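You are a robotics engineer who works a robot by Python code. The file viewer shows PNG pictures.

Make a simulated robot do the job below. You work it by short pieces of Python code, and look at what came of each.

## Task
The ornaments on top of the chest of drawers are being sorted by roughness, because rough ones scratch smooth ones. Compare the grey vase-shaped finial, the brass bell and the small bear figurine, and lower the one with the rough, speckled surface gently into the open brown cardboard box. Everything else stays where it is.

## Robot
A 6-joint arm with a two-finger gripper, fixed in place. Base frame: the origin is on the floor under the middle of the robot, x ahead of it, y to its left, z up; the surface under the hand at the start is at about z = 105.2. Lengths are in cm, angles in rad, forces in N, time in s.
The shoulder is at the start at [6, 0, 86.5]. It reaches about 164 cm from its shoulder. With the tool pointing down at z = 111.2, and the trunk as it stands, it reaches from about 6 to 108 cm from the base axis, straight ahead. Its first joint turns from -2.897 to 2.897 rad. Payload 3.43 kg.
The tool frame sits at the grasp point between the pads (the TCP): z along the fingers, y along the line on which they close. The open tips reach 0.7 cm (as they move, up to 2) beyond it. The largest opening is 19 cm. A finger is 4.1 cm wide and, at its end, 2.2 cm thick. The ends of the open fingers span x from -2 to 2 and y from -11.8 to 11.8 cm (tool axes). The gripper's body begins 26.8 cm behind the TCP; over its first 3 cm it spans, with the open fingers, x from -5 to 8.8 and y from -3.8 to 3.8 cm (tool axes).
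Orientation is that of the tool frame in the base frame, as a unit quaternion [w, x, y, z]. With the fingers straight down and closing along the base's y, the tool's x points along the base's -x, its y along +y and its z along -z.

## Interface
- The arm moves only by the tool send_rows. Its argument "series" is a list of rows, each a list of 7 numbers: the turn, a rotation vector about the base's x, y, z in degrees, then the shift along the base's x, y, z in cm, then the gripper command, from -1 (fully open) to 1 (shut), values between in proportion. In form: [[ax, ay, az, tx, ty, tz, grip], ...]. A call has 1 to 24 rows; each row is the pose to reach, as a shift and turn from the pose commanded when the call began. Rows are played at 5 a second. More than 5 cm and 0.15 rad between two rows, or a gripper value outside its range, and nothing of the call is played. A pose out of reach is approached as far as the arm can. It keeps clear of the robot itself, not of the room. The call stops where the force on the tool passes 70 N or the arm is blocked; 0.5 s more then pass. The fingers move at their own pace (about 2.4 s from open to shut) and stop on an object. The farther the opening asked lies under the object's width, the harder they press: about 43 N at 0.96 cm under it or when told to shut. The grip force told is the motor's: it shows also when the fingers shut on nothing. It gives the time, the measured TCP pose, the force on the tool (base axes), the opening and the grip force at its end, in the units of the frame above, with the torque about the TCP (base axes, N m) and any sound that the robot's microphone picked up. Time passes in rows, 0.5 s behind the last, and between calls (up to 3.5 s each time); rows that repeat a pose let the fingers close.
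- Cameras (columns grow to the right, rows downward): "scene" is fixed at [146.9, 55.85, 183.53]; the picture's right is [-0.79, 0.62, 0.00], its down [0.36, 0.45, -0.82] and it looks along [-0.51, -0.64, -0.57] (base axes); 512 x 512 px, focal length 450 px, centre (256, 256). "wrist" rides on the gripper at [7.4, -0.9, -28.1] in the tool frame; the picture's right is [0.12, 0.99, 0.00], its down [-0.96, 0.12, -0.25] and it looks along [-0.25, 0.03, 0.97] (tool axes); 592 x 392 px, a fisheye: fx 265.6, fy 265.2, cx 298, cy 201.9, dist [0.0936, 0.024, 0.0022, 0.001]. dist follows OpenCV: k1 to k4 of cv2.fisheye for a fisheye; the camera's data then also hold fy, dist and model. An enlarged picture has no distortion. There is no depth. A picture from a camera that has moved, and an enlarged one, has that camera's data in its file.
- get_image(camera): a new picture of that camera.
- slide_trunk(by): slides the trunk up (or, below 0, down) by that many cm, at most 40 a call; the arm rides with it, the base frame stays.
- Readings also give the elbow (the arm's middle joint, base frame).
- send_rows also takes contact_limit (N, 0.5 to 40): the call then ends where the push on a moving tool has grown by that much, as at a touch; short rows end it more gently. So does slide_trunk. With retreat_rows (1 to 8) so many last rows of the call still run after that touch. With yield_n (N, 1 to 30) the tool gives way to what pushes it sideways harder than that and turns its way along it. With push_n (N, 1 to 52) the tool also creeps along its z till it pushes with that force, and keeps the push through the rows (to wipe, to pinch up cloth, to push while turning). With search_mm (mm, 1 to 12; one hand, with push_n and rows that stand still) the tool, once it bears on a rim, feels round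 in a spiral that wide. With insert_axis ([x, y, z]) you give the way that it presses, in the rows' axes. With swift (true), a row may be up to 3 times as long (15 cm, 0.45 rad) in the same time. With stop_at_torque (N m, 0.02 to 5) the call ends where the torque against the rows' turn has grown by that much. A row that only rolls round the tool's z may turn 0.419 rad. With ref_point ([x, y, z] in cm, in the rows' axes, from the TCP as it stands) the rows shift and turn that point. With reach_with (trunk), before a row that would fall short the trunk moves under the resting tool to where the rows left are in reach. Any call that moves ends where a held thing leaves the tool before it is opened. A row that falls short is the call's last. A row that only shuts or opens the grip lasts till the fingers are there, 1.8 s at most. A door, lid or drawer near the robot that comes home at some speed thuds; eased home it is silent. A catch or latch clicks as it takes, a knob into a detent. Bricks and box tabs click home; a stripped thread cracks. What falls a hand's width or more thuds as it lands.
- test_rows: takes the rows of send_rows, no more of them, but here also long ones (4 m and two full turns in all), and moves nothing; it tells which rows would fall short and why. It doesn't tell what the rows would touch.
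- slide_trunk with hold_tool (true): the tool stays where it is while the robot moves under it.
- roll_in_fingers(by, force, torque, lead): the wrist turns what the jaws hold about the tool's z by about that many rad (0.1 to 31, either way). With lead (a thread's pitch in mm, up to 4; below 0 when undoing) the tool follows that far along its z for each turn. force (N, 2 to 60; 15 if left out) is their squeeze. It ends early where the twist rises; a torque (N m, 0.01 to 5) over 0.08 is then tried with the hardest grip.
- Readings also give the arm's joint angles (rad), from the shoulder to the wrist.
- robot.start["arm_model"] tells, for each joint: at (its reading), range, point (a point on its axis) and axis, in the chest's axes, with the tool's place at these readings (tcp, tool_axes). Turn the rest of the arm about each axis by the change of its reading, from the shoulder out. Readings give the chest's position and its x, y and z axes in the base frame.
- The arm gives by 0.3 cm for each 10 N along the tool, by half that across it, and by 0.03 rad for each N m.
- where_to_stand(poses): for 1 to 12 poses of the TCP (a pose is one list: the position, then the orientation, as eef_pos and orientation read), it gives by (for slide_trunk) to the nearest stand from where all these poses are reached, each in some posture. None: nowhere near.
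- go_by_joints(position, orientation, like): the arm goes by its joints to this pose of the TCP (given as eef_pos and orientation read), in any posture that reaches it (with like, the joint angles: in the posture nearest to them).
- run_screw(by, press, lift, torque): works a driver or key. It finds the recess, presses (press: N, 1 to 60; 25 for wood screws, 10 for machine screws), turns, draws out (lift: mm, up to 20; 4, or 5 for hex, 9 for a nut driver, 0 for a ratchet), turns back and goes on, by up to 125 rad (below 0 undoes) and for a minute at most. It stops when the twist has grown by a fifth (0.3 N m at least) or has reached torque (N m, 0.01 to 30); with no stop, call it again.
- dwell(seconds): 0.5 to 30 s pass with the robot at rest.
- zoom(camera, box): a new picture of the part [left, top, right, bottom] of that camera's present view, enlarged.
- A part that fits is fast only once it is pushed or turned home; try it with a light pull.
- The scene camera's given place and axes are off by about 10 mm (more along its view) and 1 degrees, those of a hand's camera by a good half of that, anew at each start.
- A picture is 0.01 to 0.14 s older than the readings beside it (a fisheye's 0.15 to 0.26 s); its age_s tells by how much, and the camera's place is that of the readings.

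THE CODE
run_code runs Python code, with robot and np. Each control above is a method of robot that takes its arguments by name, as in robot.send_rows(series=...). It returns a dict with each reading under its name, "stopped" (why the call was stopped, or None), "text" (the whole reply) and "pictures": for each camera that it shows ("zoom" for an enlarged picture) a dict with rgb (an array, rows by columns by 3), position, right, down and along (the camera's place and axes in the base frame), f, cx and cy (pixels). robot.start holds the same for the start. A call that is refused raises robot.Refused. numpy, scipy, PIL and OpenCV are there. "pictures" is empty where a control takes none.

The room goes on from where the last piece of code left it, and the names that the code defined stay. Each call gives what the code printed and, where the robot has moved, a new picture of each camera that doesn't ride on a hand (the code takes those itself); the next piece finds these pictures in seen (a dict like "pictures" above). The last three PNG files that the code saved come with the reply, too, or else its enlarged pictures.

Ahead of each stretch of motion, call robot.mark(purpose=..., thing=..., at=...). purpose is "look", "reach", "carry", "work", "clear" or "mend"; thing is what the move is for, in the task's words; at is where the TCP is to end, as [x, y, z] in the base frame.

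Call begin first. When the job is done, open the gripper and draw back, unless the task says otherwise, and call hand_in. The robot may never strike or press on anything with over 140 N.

Request:
begin()

```text
The code runs in /workdir/runs/start0.
time: 0.0
eef_pos: [56.4, -17.38, 141.6]
orientation: [0.001, 0.0, 1.0, -0.001]
wrist_force: [-0.1, -0.2, 0.1]
ft_torque: [0.03, 0.0, -0.05]
opening: 18.99
grip_force: 0.1
joint angles: [0.332, 0.058, 0.0, 1.07, 0.0, 2.011, -0.332]
elbow: [14.18, -2.89, 156.86]
trunk travel left (down, up): [-24.0, 0.0]
chest position: [0.04, -0.09, 86.56]
chest axes: [[1.0, 0.0, 0.0], [0.0, 1.0, 0.0], [0.0, 0.0, 1.0]]
at 0 s; pictures: scene
```

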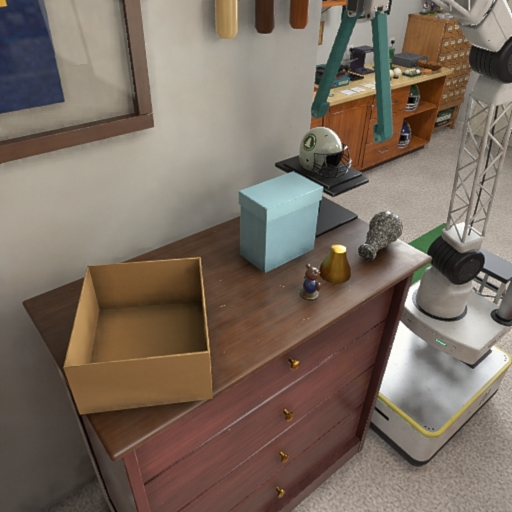

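```python
from PIL import Image
print(robot.start.keys())
print(robot.start['text'])
print(robot.start['arm_model'])
p=robot.start['pictures']['scene']
print({k:v for k,v in p.items() if k!='rgb'})
z=robot.zoom(camera='scene',box=[285,195,415,325])
zp=z['pictures']['zoom']
print({k:v for k,v in zp.items() if k!='rgb'}, zp['rgb'].shape)
Image.fromarray(zp['rgb']).save('z1.png')
w=robot.get_image(camera='wrist')
wp=w['pictures']['wrist']
print({k:v for k,v in wp.items() if k!='rgb'})
Image.fromarray(wp['rgb']).resize((1184,784),Image.LANCZOS).save('w1.png')
```

```text
dict_keys(['stopped', 'text', 'time', 'eef_pos', 'orientation', 'wrist_force', 'ft_torque', 'opening', 'grip_force', 'joint angles', 'elbow', 'trunk travel left (down, up)', 'chest position', 'chest axes', 'pictures', 'arm_model'])
time: 0.0
eef_pos: [56.4, -17.38, 141.6]
orientation: [0.001, 0.0, 1.0, -0.001]
wrist_force: [-0.1, -0.2, 0.1]
ft_torque: [0.03, 0.0, -0.05]
opening: 18.99
grip_force: 0.1
joint angles: [0.332, 0.058, 0.0, 1.07, 0.0, 2.011, -0.332]
elbow: [14.18, -2.89, 156.86]
trunk travel left (down, up): [-24.0, 0.0]
chest position: [0.04, -0.09, 86.56]
chest axes: [[1.0, 0.0, 0.0], [0.0, 1.0, 0.0], [0.0, 0.0, 1.0]]
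{'at': [0.33249, 0.05742, 0.0, 1.07024, 0.0, 2.00992, -0.33249], 'range': [[-2.86234, 2.86234], [-1.46608, 2.05949], [0.0, 0.0], [0.03491, 2.56563], [-2.86234, 2.86234], [-2.00713, 2.00713], [-3.00197, 3.00197]], 'point': [[6.0, 0.0, -21.43], [6.0, 0.0, 0.01], [7.15, -0.4, 21.2], [14.32, -2.87, 70.38], [26.39, -7.04, 81.71], [56.14, -17.31, 96.66], [56.17, -17.32, 89.66]], 'axis': [[0.0, 0.0, -1.0], [0.3263, 0.9453, 0.0], [0.0, 0.0, 0.0], [0.3263, 0.9453, 0.0], [0.8539, -0.2948, 0.4289], [0.3263, 0.9453, 0.0], [0.0038, -0.0014, -1.0]], 'slides': [False, False, False, False, False, False, False], 'tcp': [56.3, -17.37, 55.16], 'tool_axes': [[-1.0, 0.0, -0.0038], [0.0, 1.0, -0.0014], [0.0038, -0.0014, -1.0]]}
{'position': array([146.9 ,  55.85, 183.53]), 'right': array([-0.7852,  0.6193,  0.    ]), 'down': array([ 0.3551,  0.4502, -0.8193]), 'along': array([-0.5074, -0.6433, -0.5733]), 'f': 449.8, 'cx': 256.0, 'cy': 256.0, 'age_s': 0.045}
{'position': array([146.9 ,  55.85, 183.53]), 'right': array([-0.7852,  0.6193,  0.    ]), 'down': array([ 0.3551,  0.4502, -0.8193]), 'along': array([-0.5074, -0.6433, -0.5733]), 'f': 1771.6, 'cx': -114.2, 'cy': 240.2, 'age_s': 0.045} (512, 512, 3)
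{'position': array([ 48.73, -18.38, 169.76]), 'right': array([-0.119 ,  0.9929, -0.0017]), 'down': array([0.9613, 0.1156, 0.2501]), 'along': array([ 0.2485,  0.0282, -0.9682]), 'f': 265.6, 'cx': 298.0, 'cy': 201.9, 'fy': 265.2, 'dist': array([0.0936, 0.024 , 0.0022, 0.001 ]), 'model': 'fisheye', 'age_s': 0.188}
at 0 s; pictures: z1.png, w1.png
```

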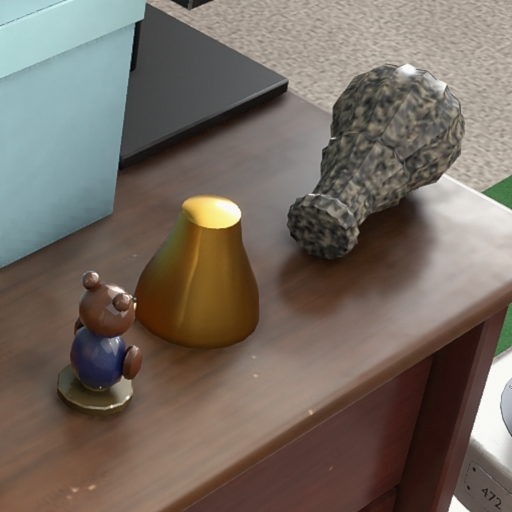

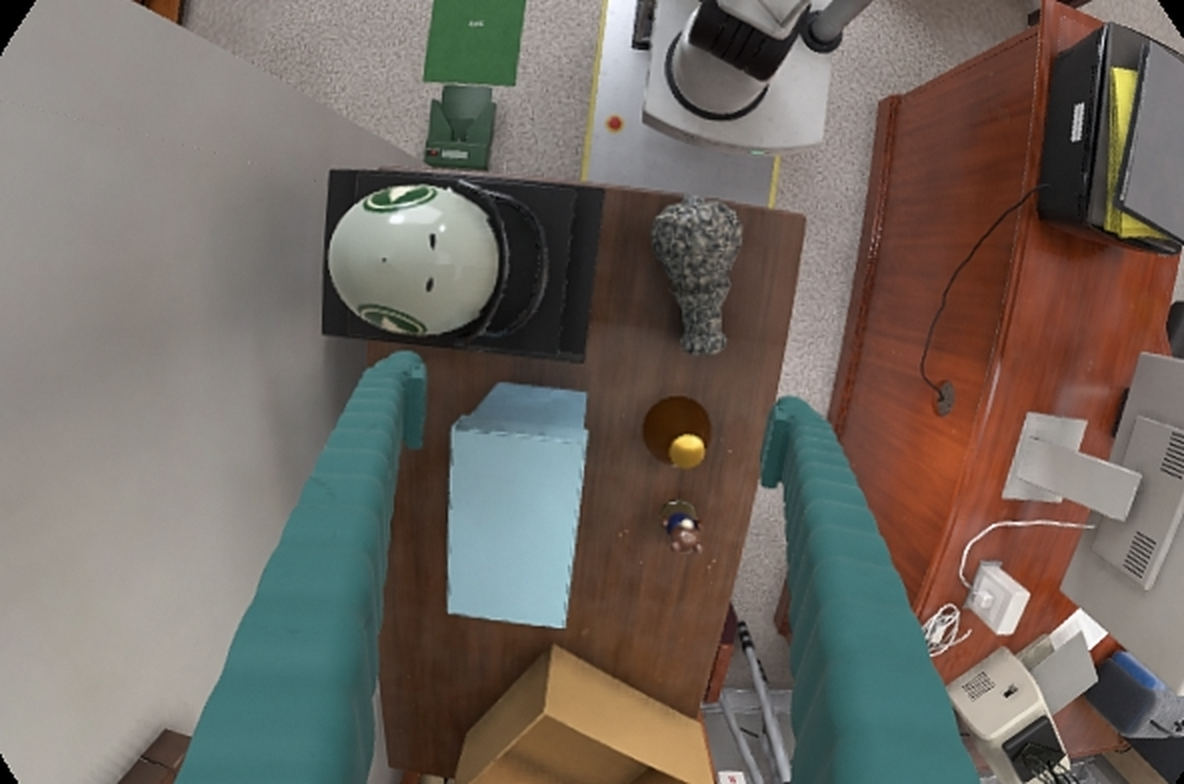

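```python
def cam(p): return {k:v for k,v in p.items() if k!='rgb'}
def zoom(c,box,name,s=1):
    p=robot.zoom(camera=c,box=box)['pictures']['zoom']
    im=Image.fromarray(p['rgb'])
    if s!=1: im=im.resize((im.width*s,im.height*s),Image.LANCZOS)
    im.save(name); print(cam(p),p['rgb'].shape); return p
A=zoom('scene',[340,195,425,280],'a.png',2)
B=zoom('wrist',[290,85,410,190],'b.png',2)
C=zoom('scene',[40,235,240,435],'c.png',2)
```

```text
{'position': array([146.9 ,  55.85, 183.53]), 'right': array([-0.7852,  0.6193,  0.    ]), 'down': array([ 0.3551,  0.4502, -0.8193]), 'along': array([-0.5074, -0.6433, -0.5733]), 'f': 2709.4, 'cx': -506.0, 'cy': 367.4, 'age_s': 0.045} (512, 512, 3)
{'position': array([ 48.73, -18.38, 169.76]), 'right': array([-0.119 ,  0.9929, -0.0017]), 'down': array([0.9613, 0.1156, 0.2501]), 'along': array([ 0.2485,  0.0282, -0.9682]), 'f': 1199.2, 'cx': 37.9, 'cy': 612.2, 'age_s': 0.188} (592, 592, 3)
{'position': array([146.9 ,  55.85, 183.53]), 'right': array([-0.7852,  0.6193,  0.    ]), 'down': array([ 0.3551,  0.4502, -0.8193]), 'along': array([-0.5074, -0.6433, -0.5733]), 'f': 1151.5, 'cx': 553.0, 'cy': 53.8, 'age_s': 0.045} (512, 512, 3)
at 0 s; pictures: a.png, b.png, c.png
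```

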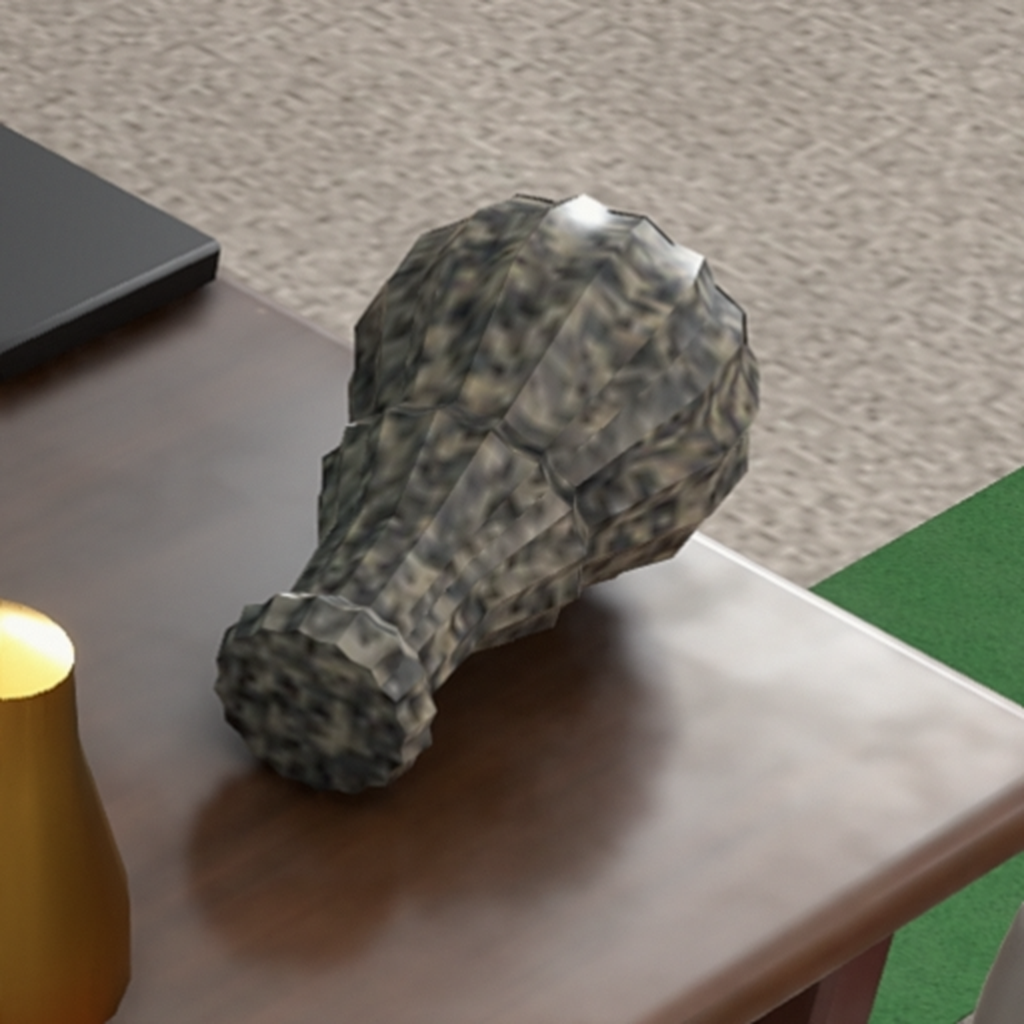

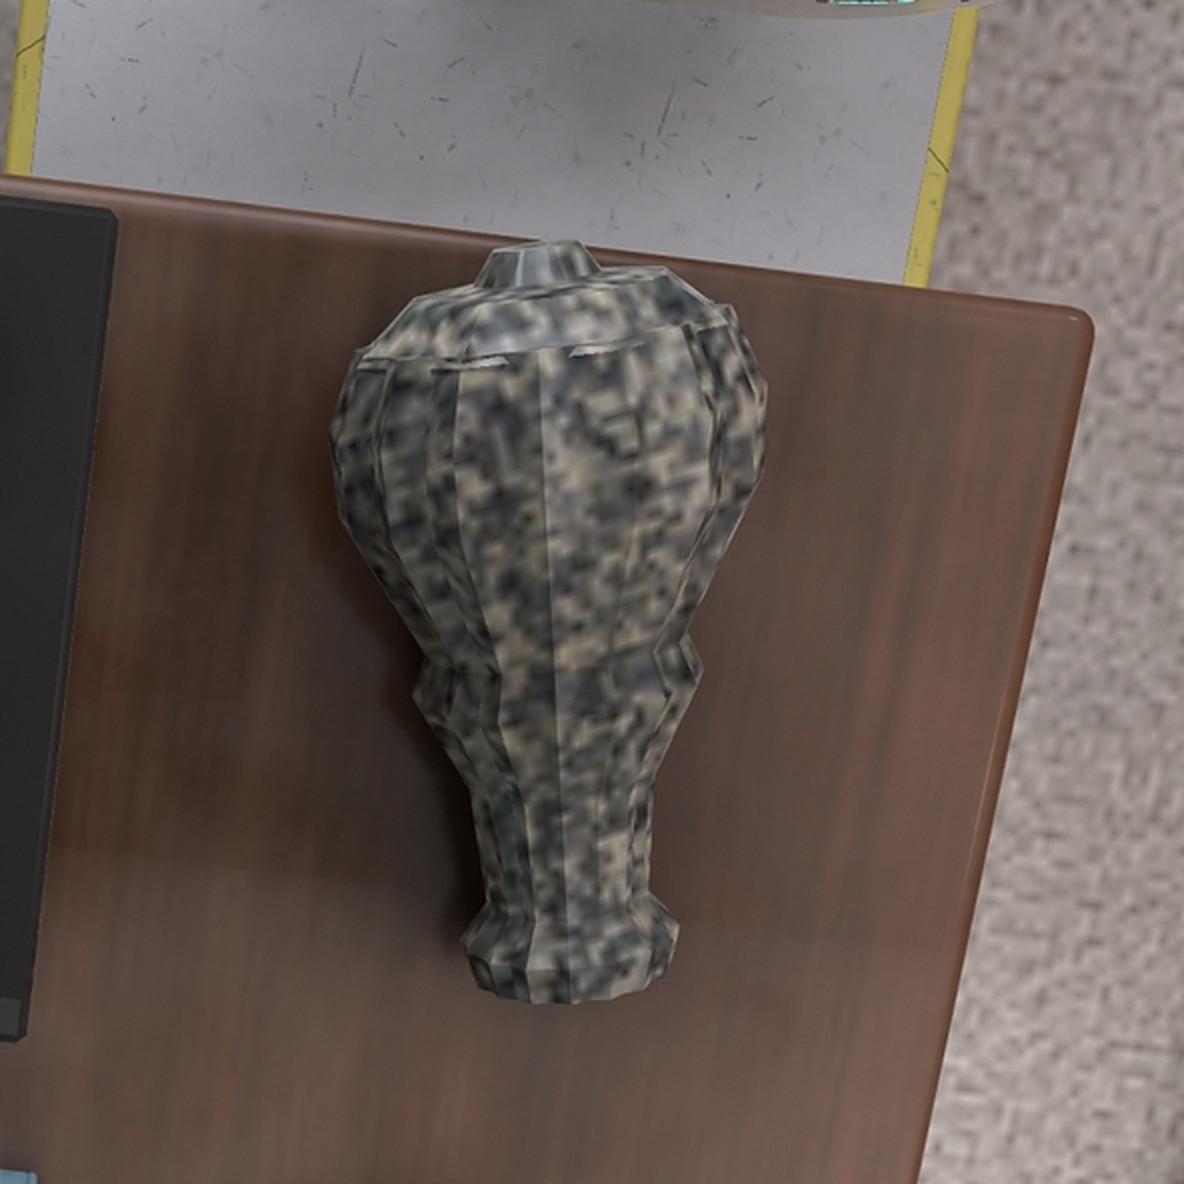

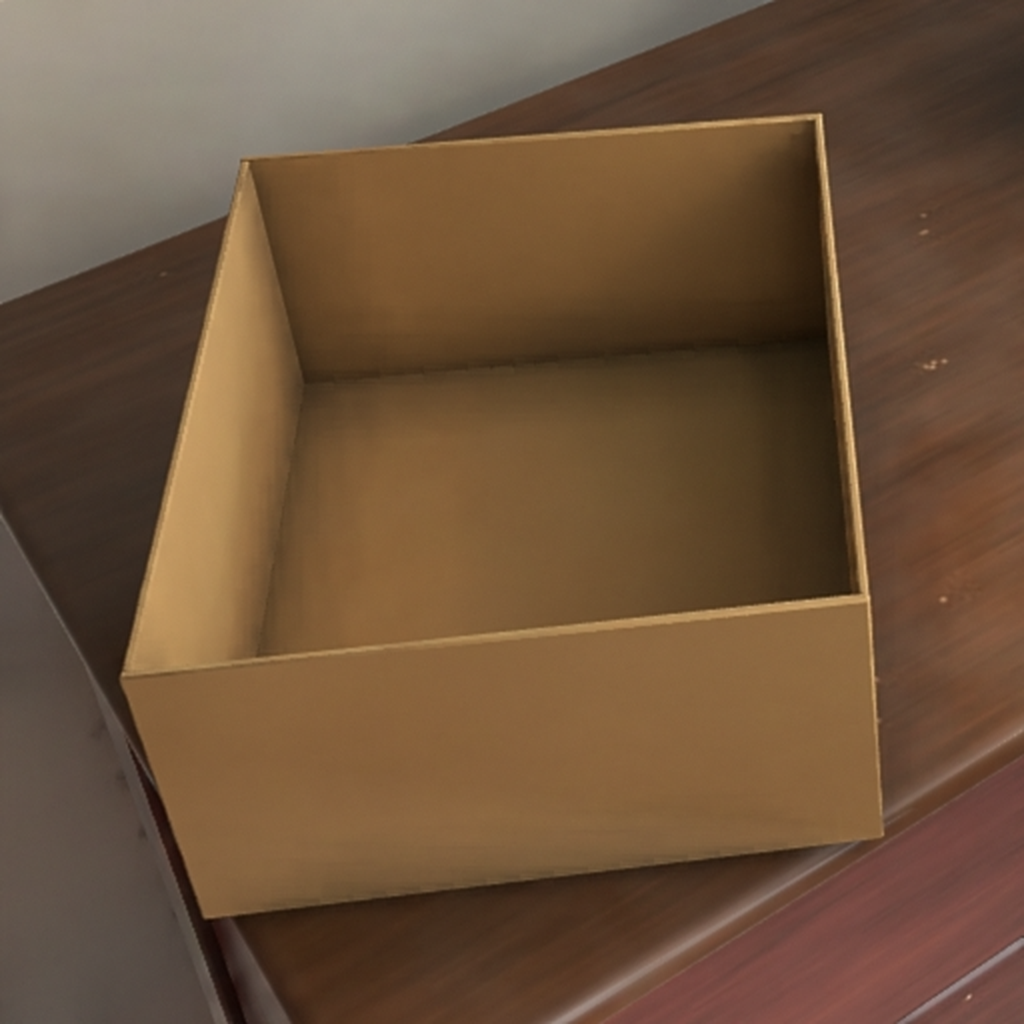

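```python
import cv2
def ray(p,u,v,s=1):
    u=u/s; v=v/s
    if p.get('model')=='fisheye':
        K=np.array([[p['f'],0,p['cx']],[0,p['fy'],p['cy']],[0,0,1]])
        x,y=cv2.fisheye.undistortPoints(np.array([[[u,v]]],float),K,np.array(p['dist']))[0,0]
    else:
        x=(u-p['cx'])/p['f']; y=(v-p['cy'])/p['f']
    d=p['along']+x*p['right']+y*p['down']
    return np.array(p['position']),d/np.linalg.norm(d)
def onz(r,z): o,d=r; return o+d*(z-o[2])/d[2]
def tri(*rs):
    M=np.zeros((3,3));b=np.zeros(3)
    for o,d in rs:
        P=np.eye(3)-np.outer(d,d); M+=P; b+=P@o
    x=np.linalg.solve(M,b)
    return x.round(2),[round(float(np.linalg.norm(np.cross(x-o,d))),2) for o,d in rs]
np.set_printoptions(precision=2,suppress=True)
S=p
print('black corner',tri(ray(A,218,243,2),ray(B,115,212,2)))
print('chest corner',tri(ray(S,431,258),ray(B,1088,310,2)),onz(ray(S,431,258),105.2),onz(ray(B,1088,310,2),105.2))
print('bell top',tri(ray(zp,211,211),ray(wp,687,451,2)))
print('bulb',tri(ray(A,556,385,2),ray(B,549,430,2)))
print('foot',tri(ray(A,322,695,2),ray(B,570,950,2)))
print('box rim corner',tri(ray(C,820,116,2),ray(wp,546,711,2)))
print('box bottom corner w', onz(ray(wp,555,646,2),105.2))
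for u,v in [(205,917),(883,836),(303,383)]: print('bottom',onz(ray(C,u,v,2),105.2))
for h in (118,119,120):
    print(h,[onz(ray(C,u,v,2),h) for u,v in [(122,678),(867,597),(820,116),(243,160)]])
print('blue top',tri(ray(S,323,187),ray(wp,587,431,2)),tri(ray(S,267,211),ray(wp,566,627,2)),tri(ray(S,239,191),ray(wp,449,612,2)))
for u,v in [(330,432),(768,392),(537,245),(413,696),(703,672),(435,655),(688,635)]: print(onz(ray(B,u,v,2),109.8))
for u,v in [(461,940),(680,928),(570,1000)]: print(onz(ray(B,u,v,2),107.8))
print('black plate edge',onz(ray(B,118,220,2),106),onz(ray(B,25,1035,2),106))
```

```text
black corner (array([ 41.81, -20.55, 111.86]), [2.54, 2.54])
chest corner (array([ 39.71,   4.04, 108.16]), [1.08, 1.08]) [ 36.75   1.5  105.2 ] [ 38.53   6.08 105.2 ]
bell top (array([ 67.28,  -7.53, 116.37]), [1.29, 1.29])
bulb (array([ 44.52,  -9.44, 113.92]), [1.17, 1.17])
foot (array([ 56.18,  -6.42, 111.08]), [1.21, 1.21])
box rim corner (array([102.48, -19.61, 121.16]), [1.71, 1.71])
box bottom corner w [103.61 -18.15 105.2 ]
bottom [140.04 -10.3  105.2 ]
bottom [116.88   3.07 105.2 ]
bottom [124.59 -38.13 105.2 ]
118 [array([139.81, -11.38, 118.  ]), array([116.17,   2.2 , 118.  ]), array([100.44, -25.86, 118.  ]), array([124.2 , -39.92, 118.  ])]
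119 [array([139.92, -10.36, 119.  ]), array([116.64,   3.02, 119.  ]), array([101.15, -24.61, 119.  ]), array([124.54, -38.46, 119.  ])]
120 [array([140.03,  -9.33, 120.  ]), array([117.11,   3.84, 120.  ]), array([101.86, -23.36, 120.  ]), array([124.89, -37.  , 120.  ])]
blue top (array([ 62.76, -18.88, 128.4 ]), [1.6, 1.6]) (array([ 83.11, -18.48, 127.87]), [1.5, 1.5]) (array([ 83.03, -30.11, 128.37]), [1.77, 1.77])
[ 44.07 -12.95 109.8 ]
[ 41.94  -2.78 109.8 ]
[ 39.38  -8.75 109.8 ]
[ 49.9  -10.04 109.8 ]
[ 48.49  -3.12 109.8 ]
[ 48.87  -9.66 109.8 ]
[ 47.68  -3.64 109.8 ]
[ 55.89  -7.58 107.8 ]
[ 54.91  -2.01 107.8 ]
[ 57.1   -4.51 107.8 ]
black plate edge [ 39.45 -18.54 106.  ] [ 60.03 -18.51 106.  ]
at 0 s; pictures: none, as the robot has not moved
```

```python
D=zoom('scene',[190,160,360,330],'d.png',2)
E=zoom('wrist',[205,180,405,380],'e.png',2)
F=zoom('scene',[295,40,415,160],'f.png',2)
```

```text
{'position': array([146.9 ,  55.85, 183.53]), 'right': array([-0.79,  0.62,  0.  ]), 'down': array([ 0.36,  0.45, -0.82]), 'along': array([-0.51, -0.64, -0.57]), 'f': 1354.7, 'cx': 198.8, 'cy': 289.1, 'age_s': 0.045} (512, 512, 3)
{'position': array([ 48.73, -18.38, 169.76]), 'right': array([-0.12,  0.99, -0.  ]), 'down': array([0.96, 0.12, 0.25]), 'along': array([ 0.25,  0.03, -0.97]), 'f': 678.1, 'cx': 273.7, 'cy': 59.8, 'age_s': 0.188} (592, 592, 3)
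{'position': array([146.9 ,  55.85, 183.53]), 'right': array([-0.79,  0.62,  0.  ]), 'down': array([ 0.36,  0.45, -0.82]), 'along': array([-0.51, -0.64, -0.57]), 'f': 1919.2, 'cx': -166.4, 'cy': 921.6, 'age_s': 0.045} (512, 512, 3)
at 0 s; pictures: d.png, e.png, f.png
```

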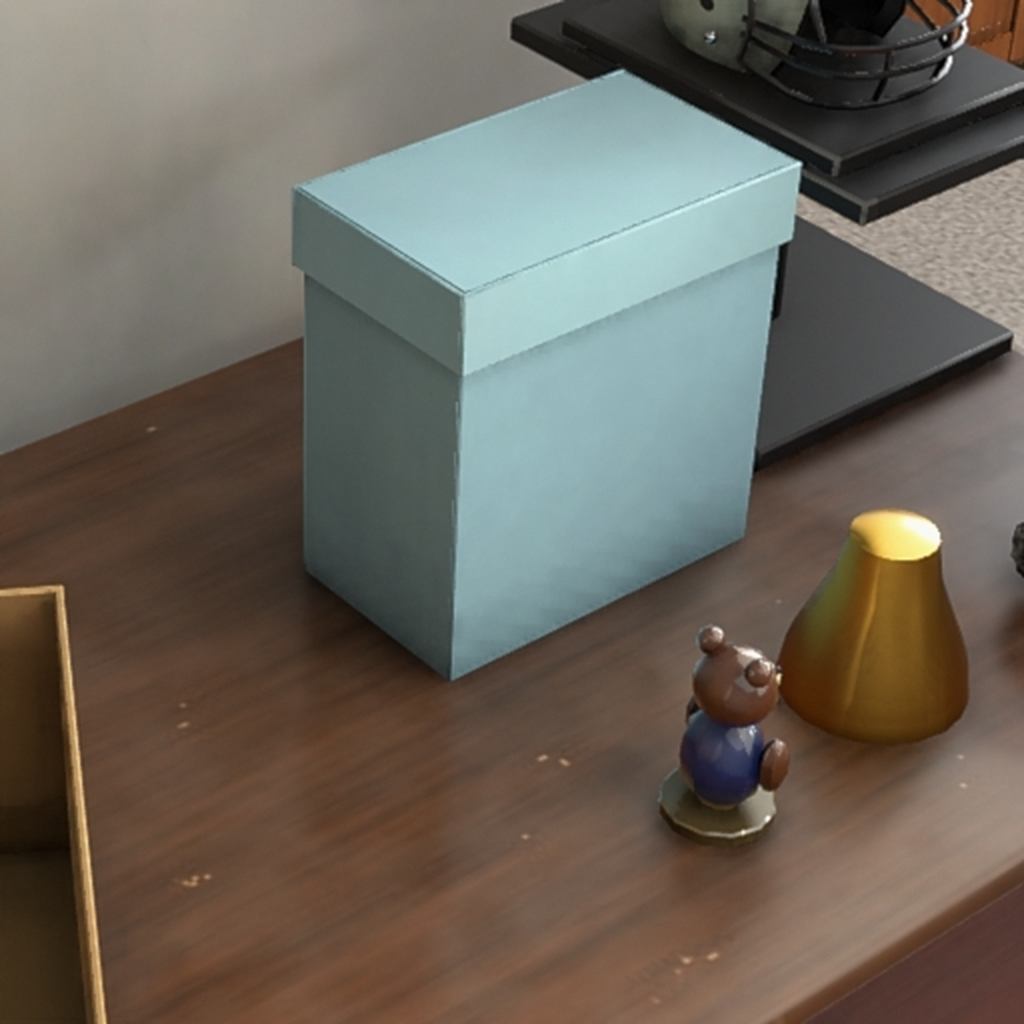

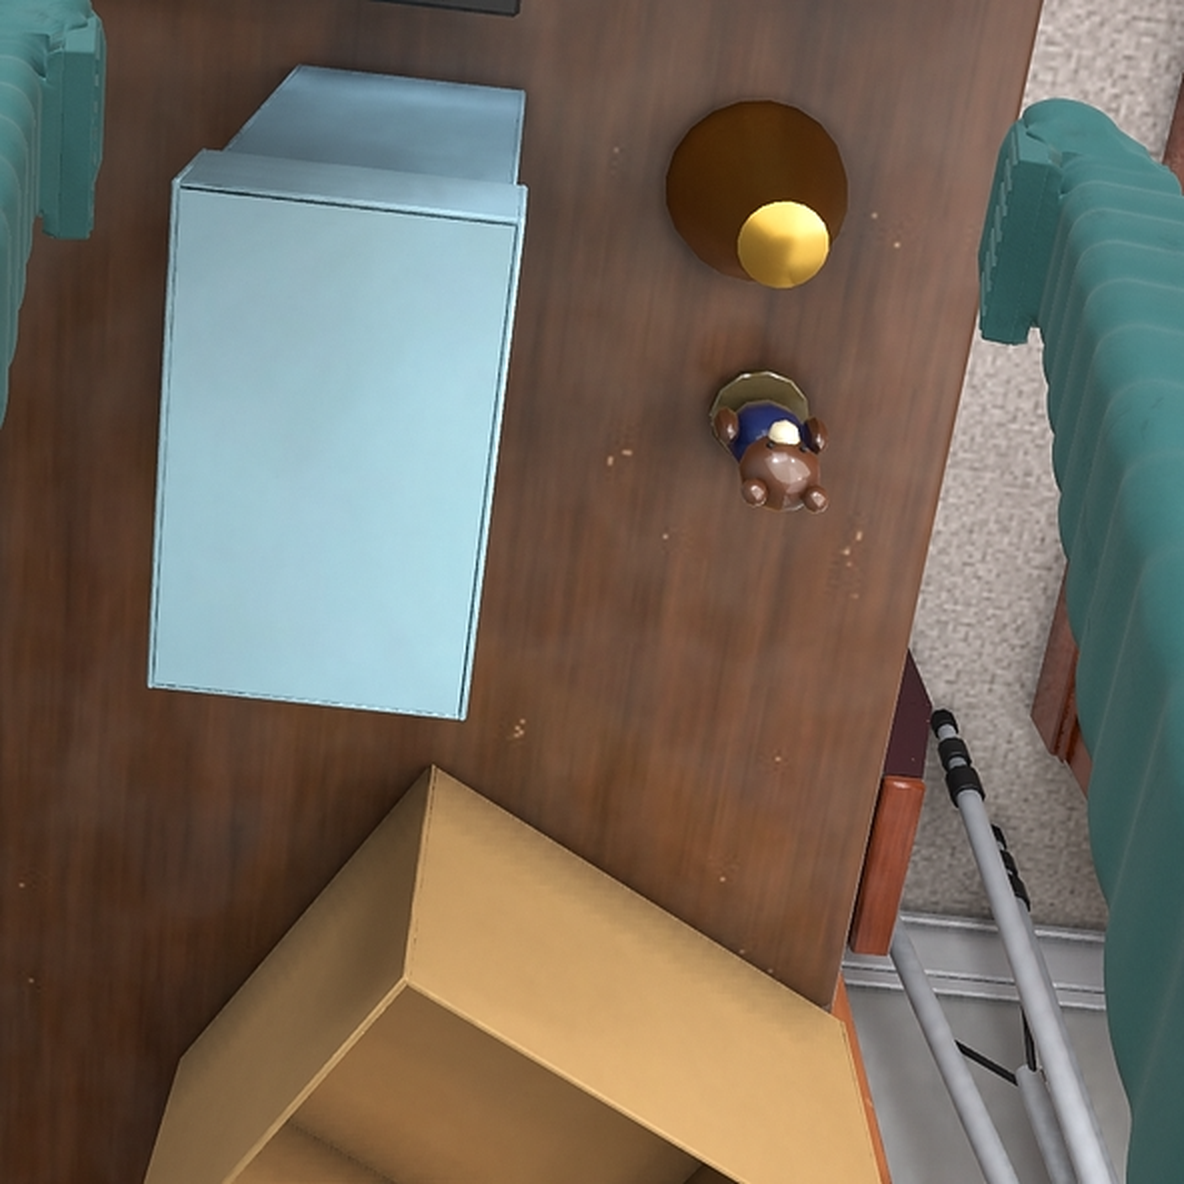

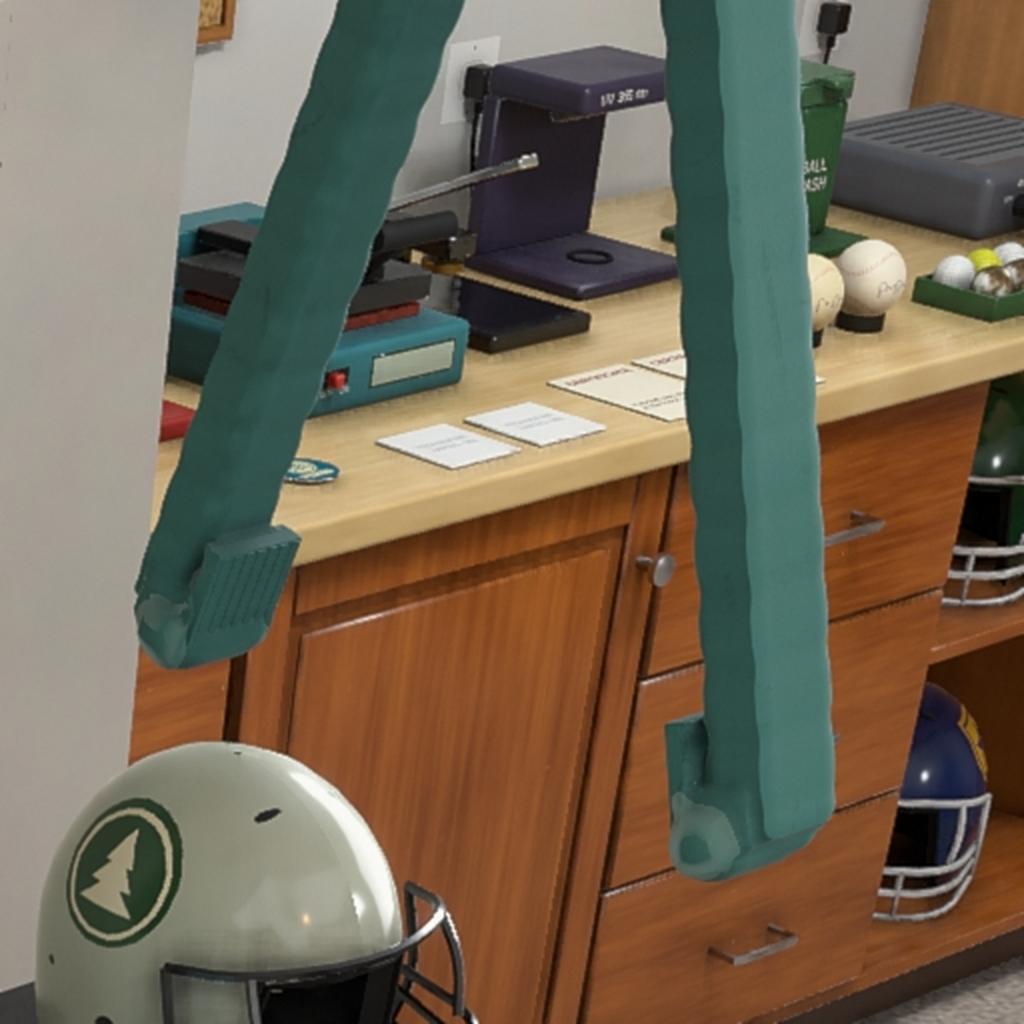

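```python
from scipy.optimize import least_squares
from scipy.spatial.transform import Rotation as R
# (scene pic,u,v, wrist pic,u,v, plane)
M=[(D,542,759,E,610,461,'t'),(D,564,763,E,627,453,'t'),(D,526,836,E,665,537,'t'),(D,712,957,E,858,537,'t'),(D,686,961,E,847,551,'t'),
(D,963,786,E,897,245,'t'),(D,960,757,E,875,216,'t'),(D,195,880,E,518,729,'t'),(C,943,599,E,722,879,'t'),(D,745,536,E,524,91,'t'),
(C,883,836,E,843,1022,'t'),
(D,801,162,E,523,219,'b'),(D,463,296,E,465,719,'b'),(D,293,189,E,149,687,'b'),(D,621,69,E,173,180,'b'),
(D,895,535,E,784,244,None),(C,821,115,E,406,978,None),(D,711,639,E,754,493,None),(D,760,673,E,816,499,None)]
def adj(r,x):
    o,d=r; return o+x[:3],R.from_rotvec(np.radians(x[3:6])).apply(d)
def tri0(*rs):
    Mx=np.zeros((3,3));b=np.zeros(3)
    for o,d in rs:
        P=np.eye(3)-np.outer(d,d); Mx+=P; b+=P@o
    return np.linalg.solve(Mx,b)
def res(x):
    out=list(x[:3]/1.0)+list(x[3:6]/0.8)+list(x[6:9]/0.45)+list(x[9:12]/0.45)+[(x[12]-105.2)/0.2]
    for a,u,v,b,u2,v2,pl in M:
        r1=adj(ray(a,u,v,2),x[:6]); r2=adj(ray(b,u2,v2,2),x[6:12])
        X=tri0(r1,r2)
        n=np.cross(r1[1],r2[1]); n/=np.linalg.norm(n)
        out.append((r1[0]-r2[0])@n/0.12)
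        if pl=='t': out.append((X[2]-x[12])/0.12)
        if pl=='b': out.append((X[2]-x[13])/0.12)
    return np.array(out)
x0=np.zeros(14);x0[12]=105.2;x0[13]=125
so=least_squares(res,x0); X=so.x; print(X,so.cost); print(so.fun)
sr=lambda p,u,v,s=2: adj(ray(p,u,v,s),X[:6])
wr=lambda p,u,v,s=2: adj(ray(p,u,v,s),X[6:12])
print('bulb',tri(sr(A,556,385),wr(B,549,430)))
print('foot',tri(sr(A,322,695),wr(B,570,950)))
print('rim',tri(sr(C,821,115),wr(E,406,978)))
h=tri(sr(C,821,115),wr(E,406,978))[0][2]
rim=np.array([onz(sr(C,u,v),h) for u,v in [(122,678),(867,597),(821,115),(243,160)]]);print(rim,rim.mean(0))
for u,v in [(205,917),(883,836),(303,383)]: print('bottom',onz(sr(C,u,v),105.2))
print('bell',tri(sr(D,895,535),wr(E,784,244)))
print('shelf corner',tri(sr(D,864,206),wr(E,518,13)))
def proj(p,P,x,s=2):
    d=R.from_rotvec(np.radians(x[3:6])).inv().apply(np.array(P)-p['position']-x[:3])
    return np.array([p['cx']+p['f']*(d@p['right'])/(d@p['along']),p['cy']+p['f']*(d@p['down'])/(d@p['along'])])*s
for dy in (-9.5,9.5): print(proj(F,[56.4,-17.38+dy,141.6],X[:6]),proj(F,[56.4,-17.38+dy,141.6],np.zeros(6)),proj(E,[56.4,-17.38+dy,141.6],X[6:12]),proj(E,[56.4,-17.38+dy,141.6],np.zeros(6)))
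```

```text
[  0.03   0.33  -0.38   1.63  -0.06  -0.39  -0.01  -0.07  -0.01  -0.22
   0.22   0.02 105.22 126.08] 4.204605624426406
[ 0.03  0.33 -0.38  2.04 -0.08 -0.49 -0.02 -0.15 -0.01 -0.48  0.48  0.04
  0.08  0.17 -0.25  0.14 -0.08 -0.26  0.39 -0.5  -0.09  0.36 -0.4   0.2
 -0.38  0.48 -0.08  0.19 -0.01  0.17  0.1  -0.17  0.51 -0.41  0.35 -0.53
  0.    0.63  0.03 -0.34 -0.09  0.3   0.05  0.28  0.14 -0.32 -0.44]
bulb (array([ 43.26,  -8.22, 110.25]), [0.08, 0.08])
foot (array([ 55.55,  -5.05, 107.84]), [0.01, 0.01])
rim (array([102.62, -18.76, 119.18]), [0.01, 0.01])
[[139.85  -5.77 119.18]
 [117.35   7.   119.18]
 [102.61 -18.78 119.18]
 [125.11 -31.65 119.18]] [121.23 -12.3  119.18]
bottom [139.92  -5.89 105.2 ]
bottom [117.36   7.04 105.2 ]
bottom [124.94 -31.93 105.2 ]
bell (array([ 67.23,  -6.11, 113.63]), [0.02, 0.02])
shelf corner (array([ 57.15, -18.77, 121.37]), [0.03, 0.03])
[234.99 649.32] [285.   751.67] [118.98  95.01] [111.23  89.02]
[706.7  831.73] [760.11 927.34] [995.14 197.73] [987.43 190.67]
at 0 s; pictures: none, as the robot has not moved
```

```python
P0=np.array([43.26,-8.22,110.25]);P1=np.array([55.55,-5.05,107.84])
ax=(P1-P0)/np.linalg.norm(P1-P0)
L=[(490,250),(474,283),(412,297),(355,348),(330,432),(338,512),(435,655),(413,696),(470,792),(486,903),(461,940),(475,980)]
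Rr=[(582,241),(602,268),(668,267),(733,305),(768,392),(762,475),(688,635),(703,672),(655,778),(648,892),(680,928),(668,970)]
prof=[]
for l,r in zip(L,Rr):
    m=(np.array(l)+r)/2
    c=tri0(wr(B,*m),(P0,ax))
    a=onz(wr(B,*l),c[2]);b=onz(wr(B,*r),c[2])
    s=(c-P0)@ax; prof.append((s,np.linalg.norm(a-b)/2*0.985))
    print(round(s,2),round(prof[-1][1],2),(a+b)/2, round(np.degrees(np.arctan2(*(b-a)[[1,0]]))-90,1))
prof=np.array(prof); ss=np.linspace(prof[0,0],prof[-1,0],500); rr=np.interp(ss,prof[:,0],prof[:,1])
print('vol',np.pi*(rr**2).mean()*(ss[-1]-ss[0]),'com',(ss*rr**2).sum()/(rr**2).sum())
print('helmet',tri(sr(S,320,148,1),wr(wp,415,259)),'guard',tri(sr(S,347,165,1),wr(wp,547,265)))
print('shelf',onz(sr(S,368,177,1),121.4))
R0=R.from_quat([0,1,0,0])
def ori(yaw,tilt): return R.from_euler('z',yaw,degrees=True)*R.from_euler('y',-tilt,degrees=True)*R0
def q(r): x=r.as_quat(); return [float(x[3]),*map(float,x[:3])]
cmdP=np.array(robot.start['eef_pos'],float); o=robot.start['orientation']; cmdR=R.from_quat([*o[1:],o[0]])
def row(P,Rt,g): return [*map(float,np.degrees((Rt*cmdR.inv()).as_rotvec())),*map(float,np.array(P)-cmdP),float(g)]
for t in (15,20,25):
    print(t,ori(14,t).as_matrix()[:,2])
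    rows=[row([44,-6.5,125],ori(14,t),-.4),row([44.2,-8,110.2],ori(14,t),-.4),row([45,-6,128],ori(14,t),1),row([80,-4,132],ori(0,t),1),row([118,-10.8,130],ori(-25,t),1),row([118,-10.8,110.5],ori(-25,t),1)]
    print(robot.test_rows(series=rows)['text'])
```

```text
-4.12 1.04 [ 39.35  -9.26 111.01] 12.1
-3.47 1.45 [ 39.96  -9.09 110.9 ] 13.1
-3.32 2.9 [ 40.09  -9.02 110.87] 13.1
-2.35 4.31 [ 41.01  -8.75 110.69] 13.0
-0.44 5.07 [ 42.82  -8.26 110.34] 11.8
1.42 4.97 [ 44.61  -7.86 109.99] 11.6
5.04 3.04 [ 48.03  -6.86 109.32] 11.3
5.99 3.51 [ 48.96  -6.75 109.13] 11.5
8.54 2.28 [ 51.39  -6.13 108.66] 11.2
11.5 2.04 [ 54.2   -5.43 108.1 ] 10.8
12.49 2.77 [ 55.13  -5.14 107.92] 10.0
13.61 2.46 [ 56.21  -4.89 107.71] 9.9
vol 696.5163763161157 com 2.7837712232291816
helmet (array([ 49.27, -32.95, 128.56]), [0.1, 0.1]) guard (array([ 48.62, -22.49, 126.73]), [0.14, 0.14])
shelf [ 40.55 -20.01 121.4 ]
15 [ 0.25  0.06 -0.97]
would fall short: row 5, 6 (row 5: joint 5 at its end (1 is at the shoulder); short by 13.7 cm and 0.157 rad; another posture of the arm reaches the last pose; with reach_with the robot looks for a place from which the rows are in reach)
20 [ 0.33  0.08 -0.94]
would fall short: row 5, 6 (row 5: the arm is stretched; short by 9.2 cm and 0.105 rad; another posture of the arm reaches the last pose; with reach_with the robot looks for a place from which the rows are in reach)
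25 [ 0.41  0.1  -0.91]
would fall short: row 2, 3, 5, 6 (row 2: the arm would meet the robot's body; short by 14.7 cm and 0.0 rad; another posture of the arm reaches the last pose; with reach_with the robot looks for a place from which the rows are in reach)
at 0 s; pictures: scene
```

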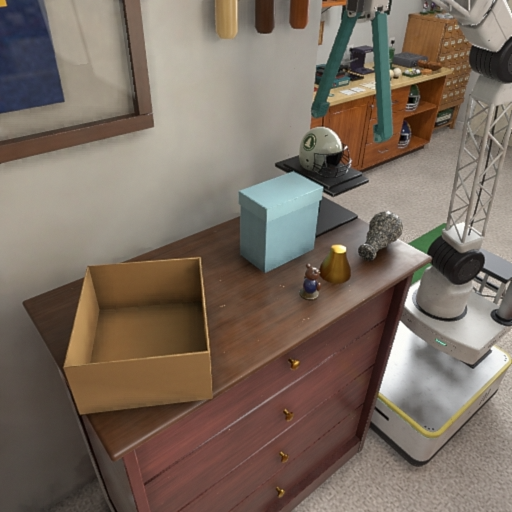

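```python
am=robot.start['arm_model']; chest=np.array(robot.start['chest position'])
def fk(qq):
    Rm=np.eye(3);t=np.zeros(3);pts=[]
    for i in range(7):
        a=np.array(am['axis'][i]);pt=np.array(am['point'][i]); pts.append(Rm@pt+t+chest)
        Ri=R.from_rotvec(a*(qq[i]-am['at'][i])).as_matrix()
        t=t+Rm@(pt-Ri@pt);Rm=Rm@Ri
    return Rm@np.array(am['tcp'])+t+chest,Rm@np.array(am['tool_axes']).T,pts
def ik(P,Rt,q0=None):
    q0=np.array(am['at']) if q0 is None else q0
    def f(qq):
        p_,r_,_=fk(qq); return np.r_[p_-P,50*(R.from_matrix(r_)*Rt.inv()).as_rotvec(),qq[2]]
    s=least_squares(f,q0); return s.x,np.sqrt(2*s.cost)
for P,y,t in [([44.5,-7.9,110],13.5,15),([44.5,-7.9,110],13.5,18),([44.5,-7.9,110],13.5,20),([105,-7,128],-15,30),([114,-9,127],-22,32),([117,-10,121],-25,30),([118,-10.6,115],-25,25),([118,-10.6,111],-25,22),([118,-10.6,110.3],-25,20),([117.3,-10.6,110.3],-20,20),([117.3,-10.6,110.3],-20,18)]:
    qq,e=ik(np.array(P),ori(y,t)); print(P,y,t,qq,round(e,2),fk(qq)[2][3],fk(qq)[2][5], robot.test_rows(series=[row(P,ori(y,t),0)])['text'][:110])
```

```text
[44.5, -7.9, 110] 13.5 15 [ 0.35 -0.37 -0.    2.12  0.16  1.18 -0.63] 0.0 [-14.08   7.32 154.17] [ 34.05 -10.41 150.09] every row is in reach
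[44.5, -7.9, 110] 13.5 18 [ 0.39 -0.4   0.    2.14  0.2   1.15 -0.69] 0.0 [-15.34   8.79 153.6 ] [ 32.03 -10.89 149.47] every row is in reach
[44.5, -7.9, 110] 13.5 20 [ 0.42 -0.42  0.    2.16  0.23  1.13 -0.73] 0.0 [-16.06   9.87 153.22] [ 30.7  -11.21 149.  ] every row is in reach
[105, -7, 128] -15 30 [ 0.02  0.36 -0.    1.06 -0.13  1.22  0.26] 0.0 [ 35.09  -0.65 151.26] [ 84.96  -1.63 163.94] every row is in reach
[114, -9, 127] -22 32 [ 0.01  0.51 -0.    0.83 -0.2   1.28  0.38] 0.0 [ 44.77  -0.38 145.98] [ 93.61  -0.76 162.19] every row is in reach
[117, -10, 121] -25 30 [ 0.01  0.58  0.    0.82 -0.22  1.27  0.44] 0.0 [ 48.57  -0.61 143.32] [ 98.19  -1.23 156.94] every row is in reach
[118, -10.6, 115] -25 25 [ 0.03  0.64 -0.    0.78 -0.17  1.32  0.41] 0.0 [ 52.13  -1.57 140.45] [102.1   -3.19 152.61] every row is in reach
[118, -10.6, 111] -25 22 [ 0.04  0.67 -0.    0.8  -0.15  1.32  0.41] 0.0 [ 53.53  -2.   139.21] [103.91  -4.03 149.48] every row is in reach
[118, -10.6, 110.3] -25 20 [ 0.05  0.7   0.    0.74 -0.13  1.38  0.39] 0.0 [ 55.03  -2.32 137.8 ] [105.13  -4.6  149.3 ] every row is in reach
[117.3, -10.6, 110.3] -20 20 [ 0.06  0.67 -0.    0.79 -0.1   1.34  0.3 ] 0.0 [ 53.61  -2.83 139.1 ] [103.96  -5.74 149.3 ] every row is in reach
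[117.3, -10.6, 110.3] -20 18 [ 0.06  0.7   0.    0.72 -0.09  1.42  0.29] 0.0 [ 55.39  -3.13 137.41] [105.25  -6.21 149.77] every row is in reach
at 0 s; pictures: scene
```

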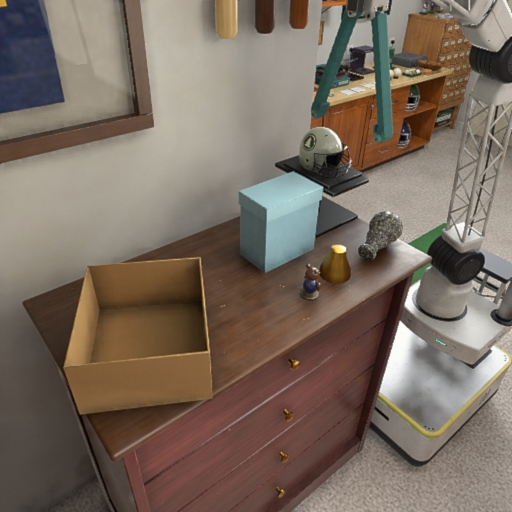

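```python
from scipy.spatial.transform import Slerp
from math import comb
def bez(Ps,t):
    n=len(Ps)-1; return sum(comb(n,i)*t**i*(1-t)**(n-i)*np.array(P,float) for i,P in enumerate(Ps))
def ease(t): t=np.clip(t,0,1); return t*t*(3-2*t)
def go(poses,test=True,**kw):
    global cmdP,cmdR
    rows=[row(*p_) for p_ in poses]
    if test:
        t=robot.test_rows(series=rows)['text']
        if 'every row is in reach' not in t: raise Exception(t)
    r=robot.send_rows(series=rows,**kw); print(r['text'])
    if r['stopped'] is None: cmdP=np.array(poses[-1][0],float); cmdR=poses[-1][1]
    else:
        cmdP=np.array(r['eef_pos'],float); o=r['orientation']; cmdR=R.from_quat([*o[1:],o[0]])
    return r
G=np.array([44.45,-7.9,109.8]); RG=ori(13.5,20)
robot.mark(purpose='reach',thing='grey vase-shaped finial',at=G.tolist())
sl=Slerp([0,1],R.concatenate([cmdR,RG]))
N=16; poses=[]
for i in range(1,N+1):
    t=ease(i/N)
    poses.append((bez([cmdP,[48,-8,139],[43.3,-7,131],[43.6,-7.8,118.5]],t),sl(ease(i/(N-3))),-1+0.6*min(1,i/7)))
r=go(poses)
w=robot.get_image(camera='wrist')['pictures']['wrist']
Image.fromarray(w['rgb']).resize((1184,784),Image.LANCZOS).save('w.png')
B2=zoom('wrist',[200,130,400,330],'b2.png',2)
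A2=zoom('scene',[320,150,450,280],'a2.png',2)
```

```text
time: 3.7
eef_pos: [43.46, -7.74, 118.34]
orientation: [0.172, -0.117, 0.978, 0.02]
wrist_force: [0.3, -0.5, -0.2]
ft_torque: [-0.02, -0.01, 0.01]
opening: 13.33
grip_force: 0.0
joint angles: [0.435, -0.426, 0.0, 2.002, 0.223, 1.297, -0.705]
elbow: [-16.45, 10.61, 152.88]
joints allow a turn about the tool's z of: [3.665, -2.269]
trunk travel left (down, up): [-24.0, 0.0]
chest position: [0.04, -0.09, 86.56]
chest axes: [[1.0, 0.0, 0.0], [0.0, 1.0, -0.0001], [0.0, 0.0001, 1.0]]
{'position': array([ 27.87, -12.51, 142.3 ]), 'right': array([-0.34,  0.94, -0.04]), 'down': array([0.77, 0.31, 0.56]), 'along': array([ 0.54,  0.16, -0.83]), 'f': 717.0, 'cx': 289.4, 'cy': 208.2, 'age_s': 0.177} (592, 592, 3)
{'position': array([146.9 ,  55.85, 183.53]), 'right': array([-0.79,  0.62,  0.  ]), 'down': array([ 0.36,  0.45, -0.82]), 'along': array([-0.51, -0.64, -0.57]), 'f': 1771.6, 'cx': -252.1, 'cy': 417.5, 'age_s': 0.033} (512, 512, 3)
at 4 s; pictures: scene, w.png, b2.png, a2.png
```

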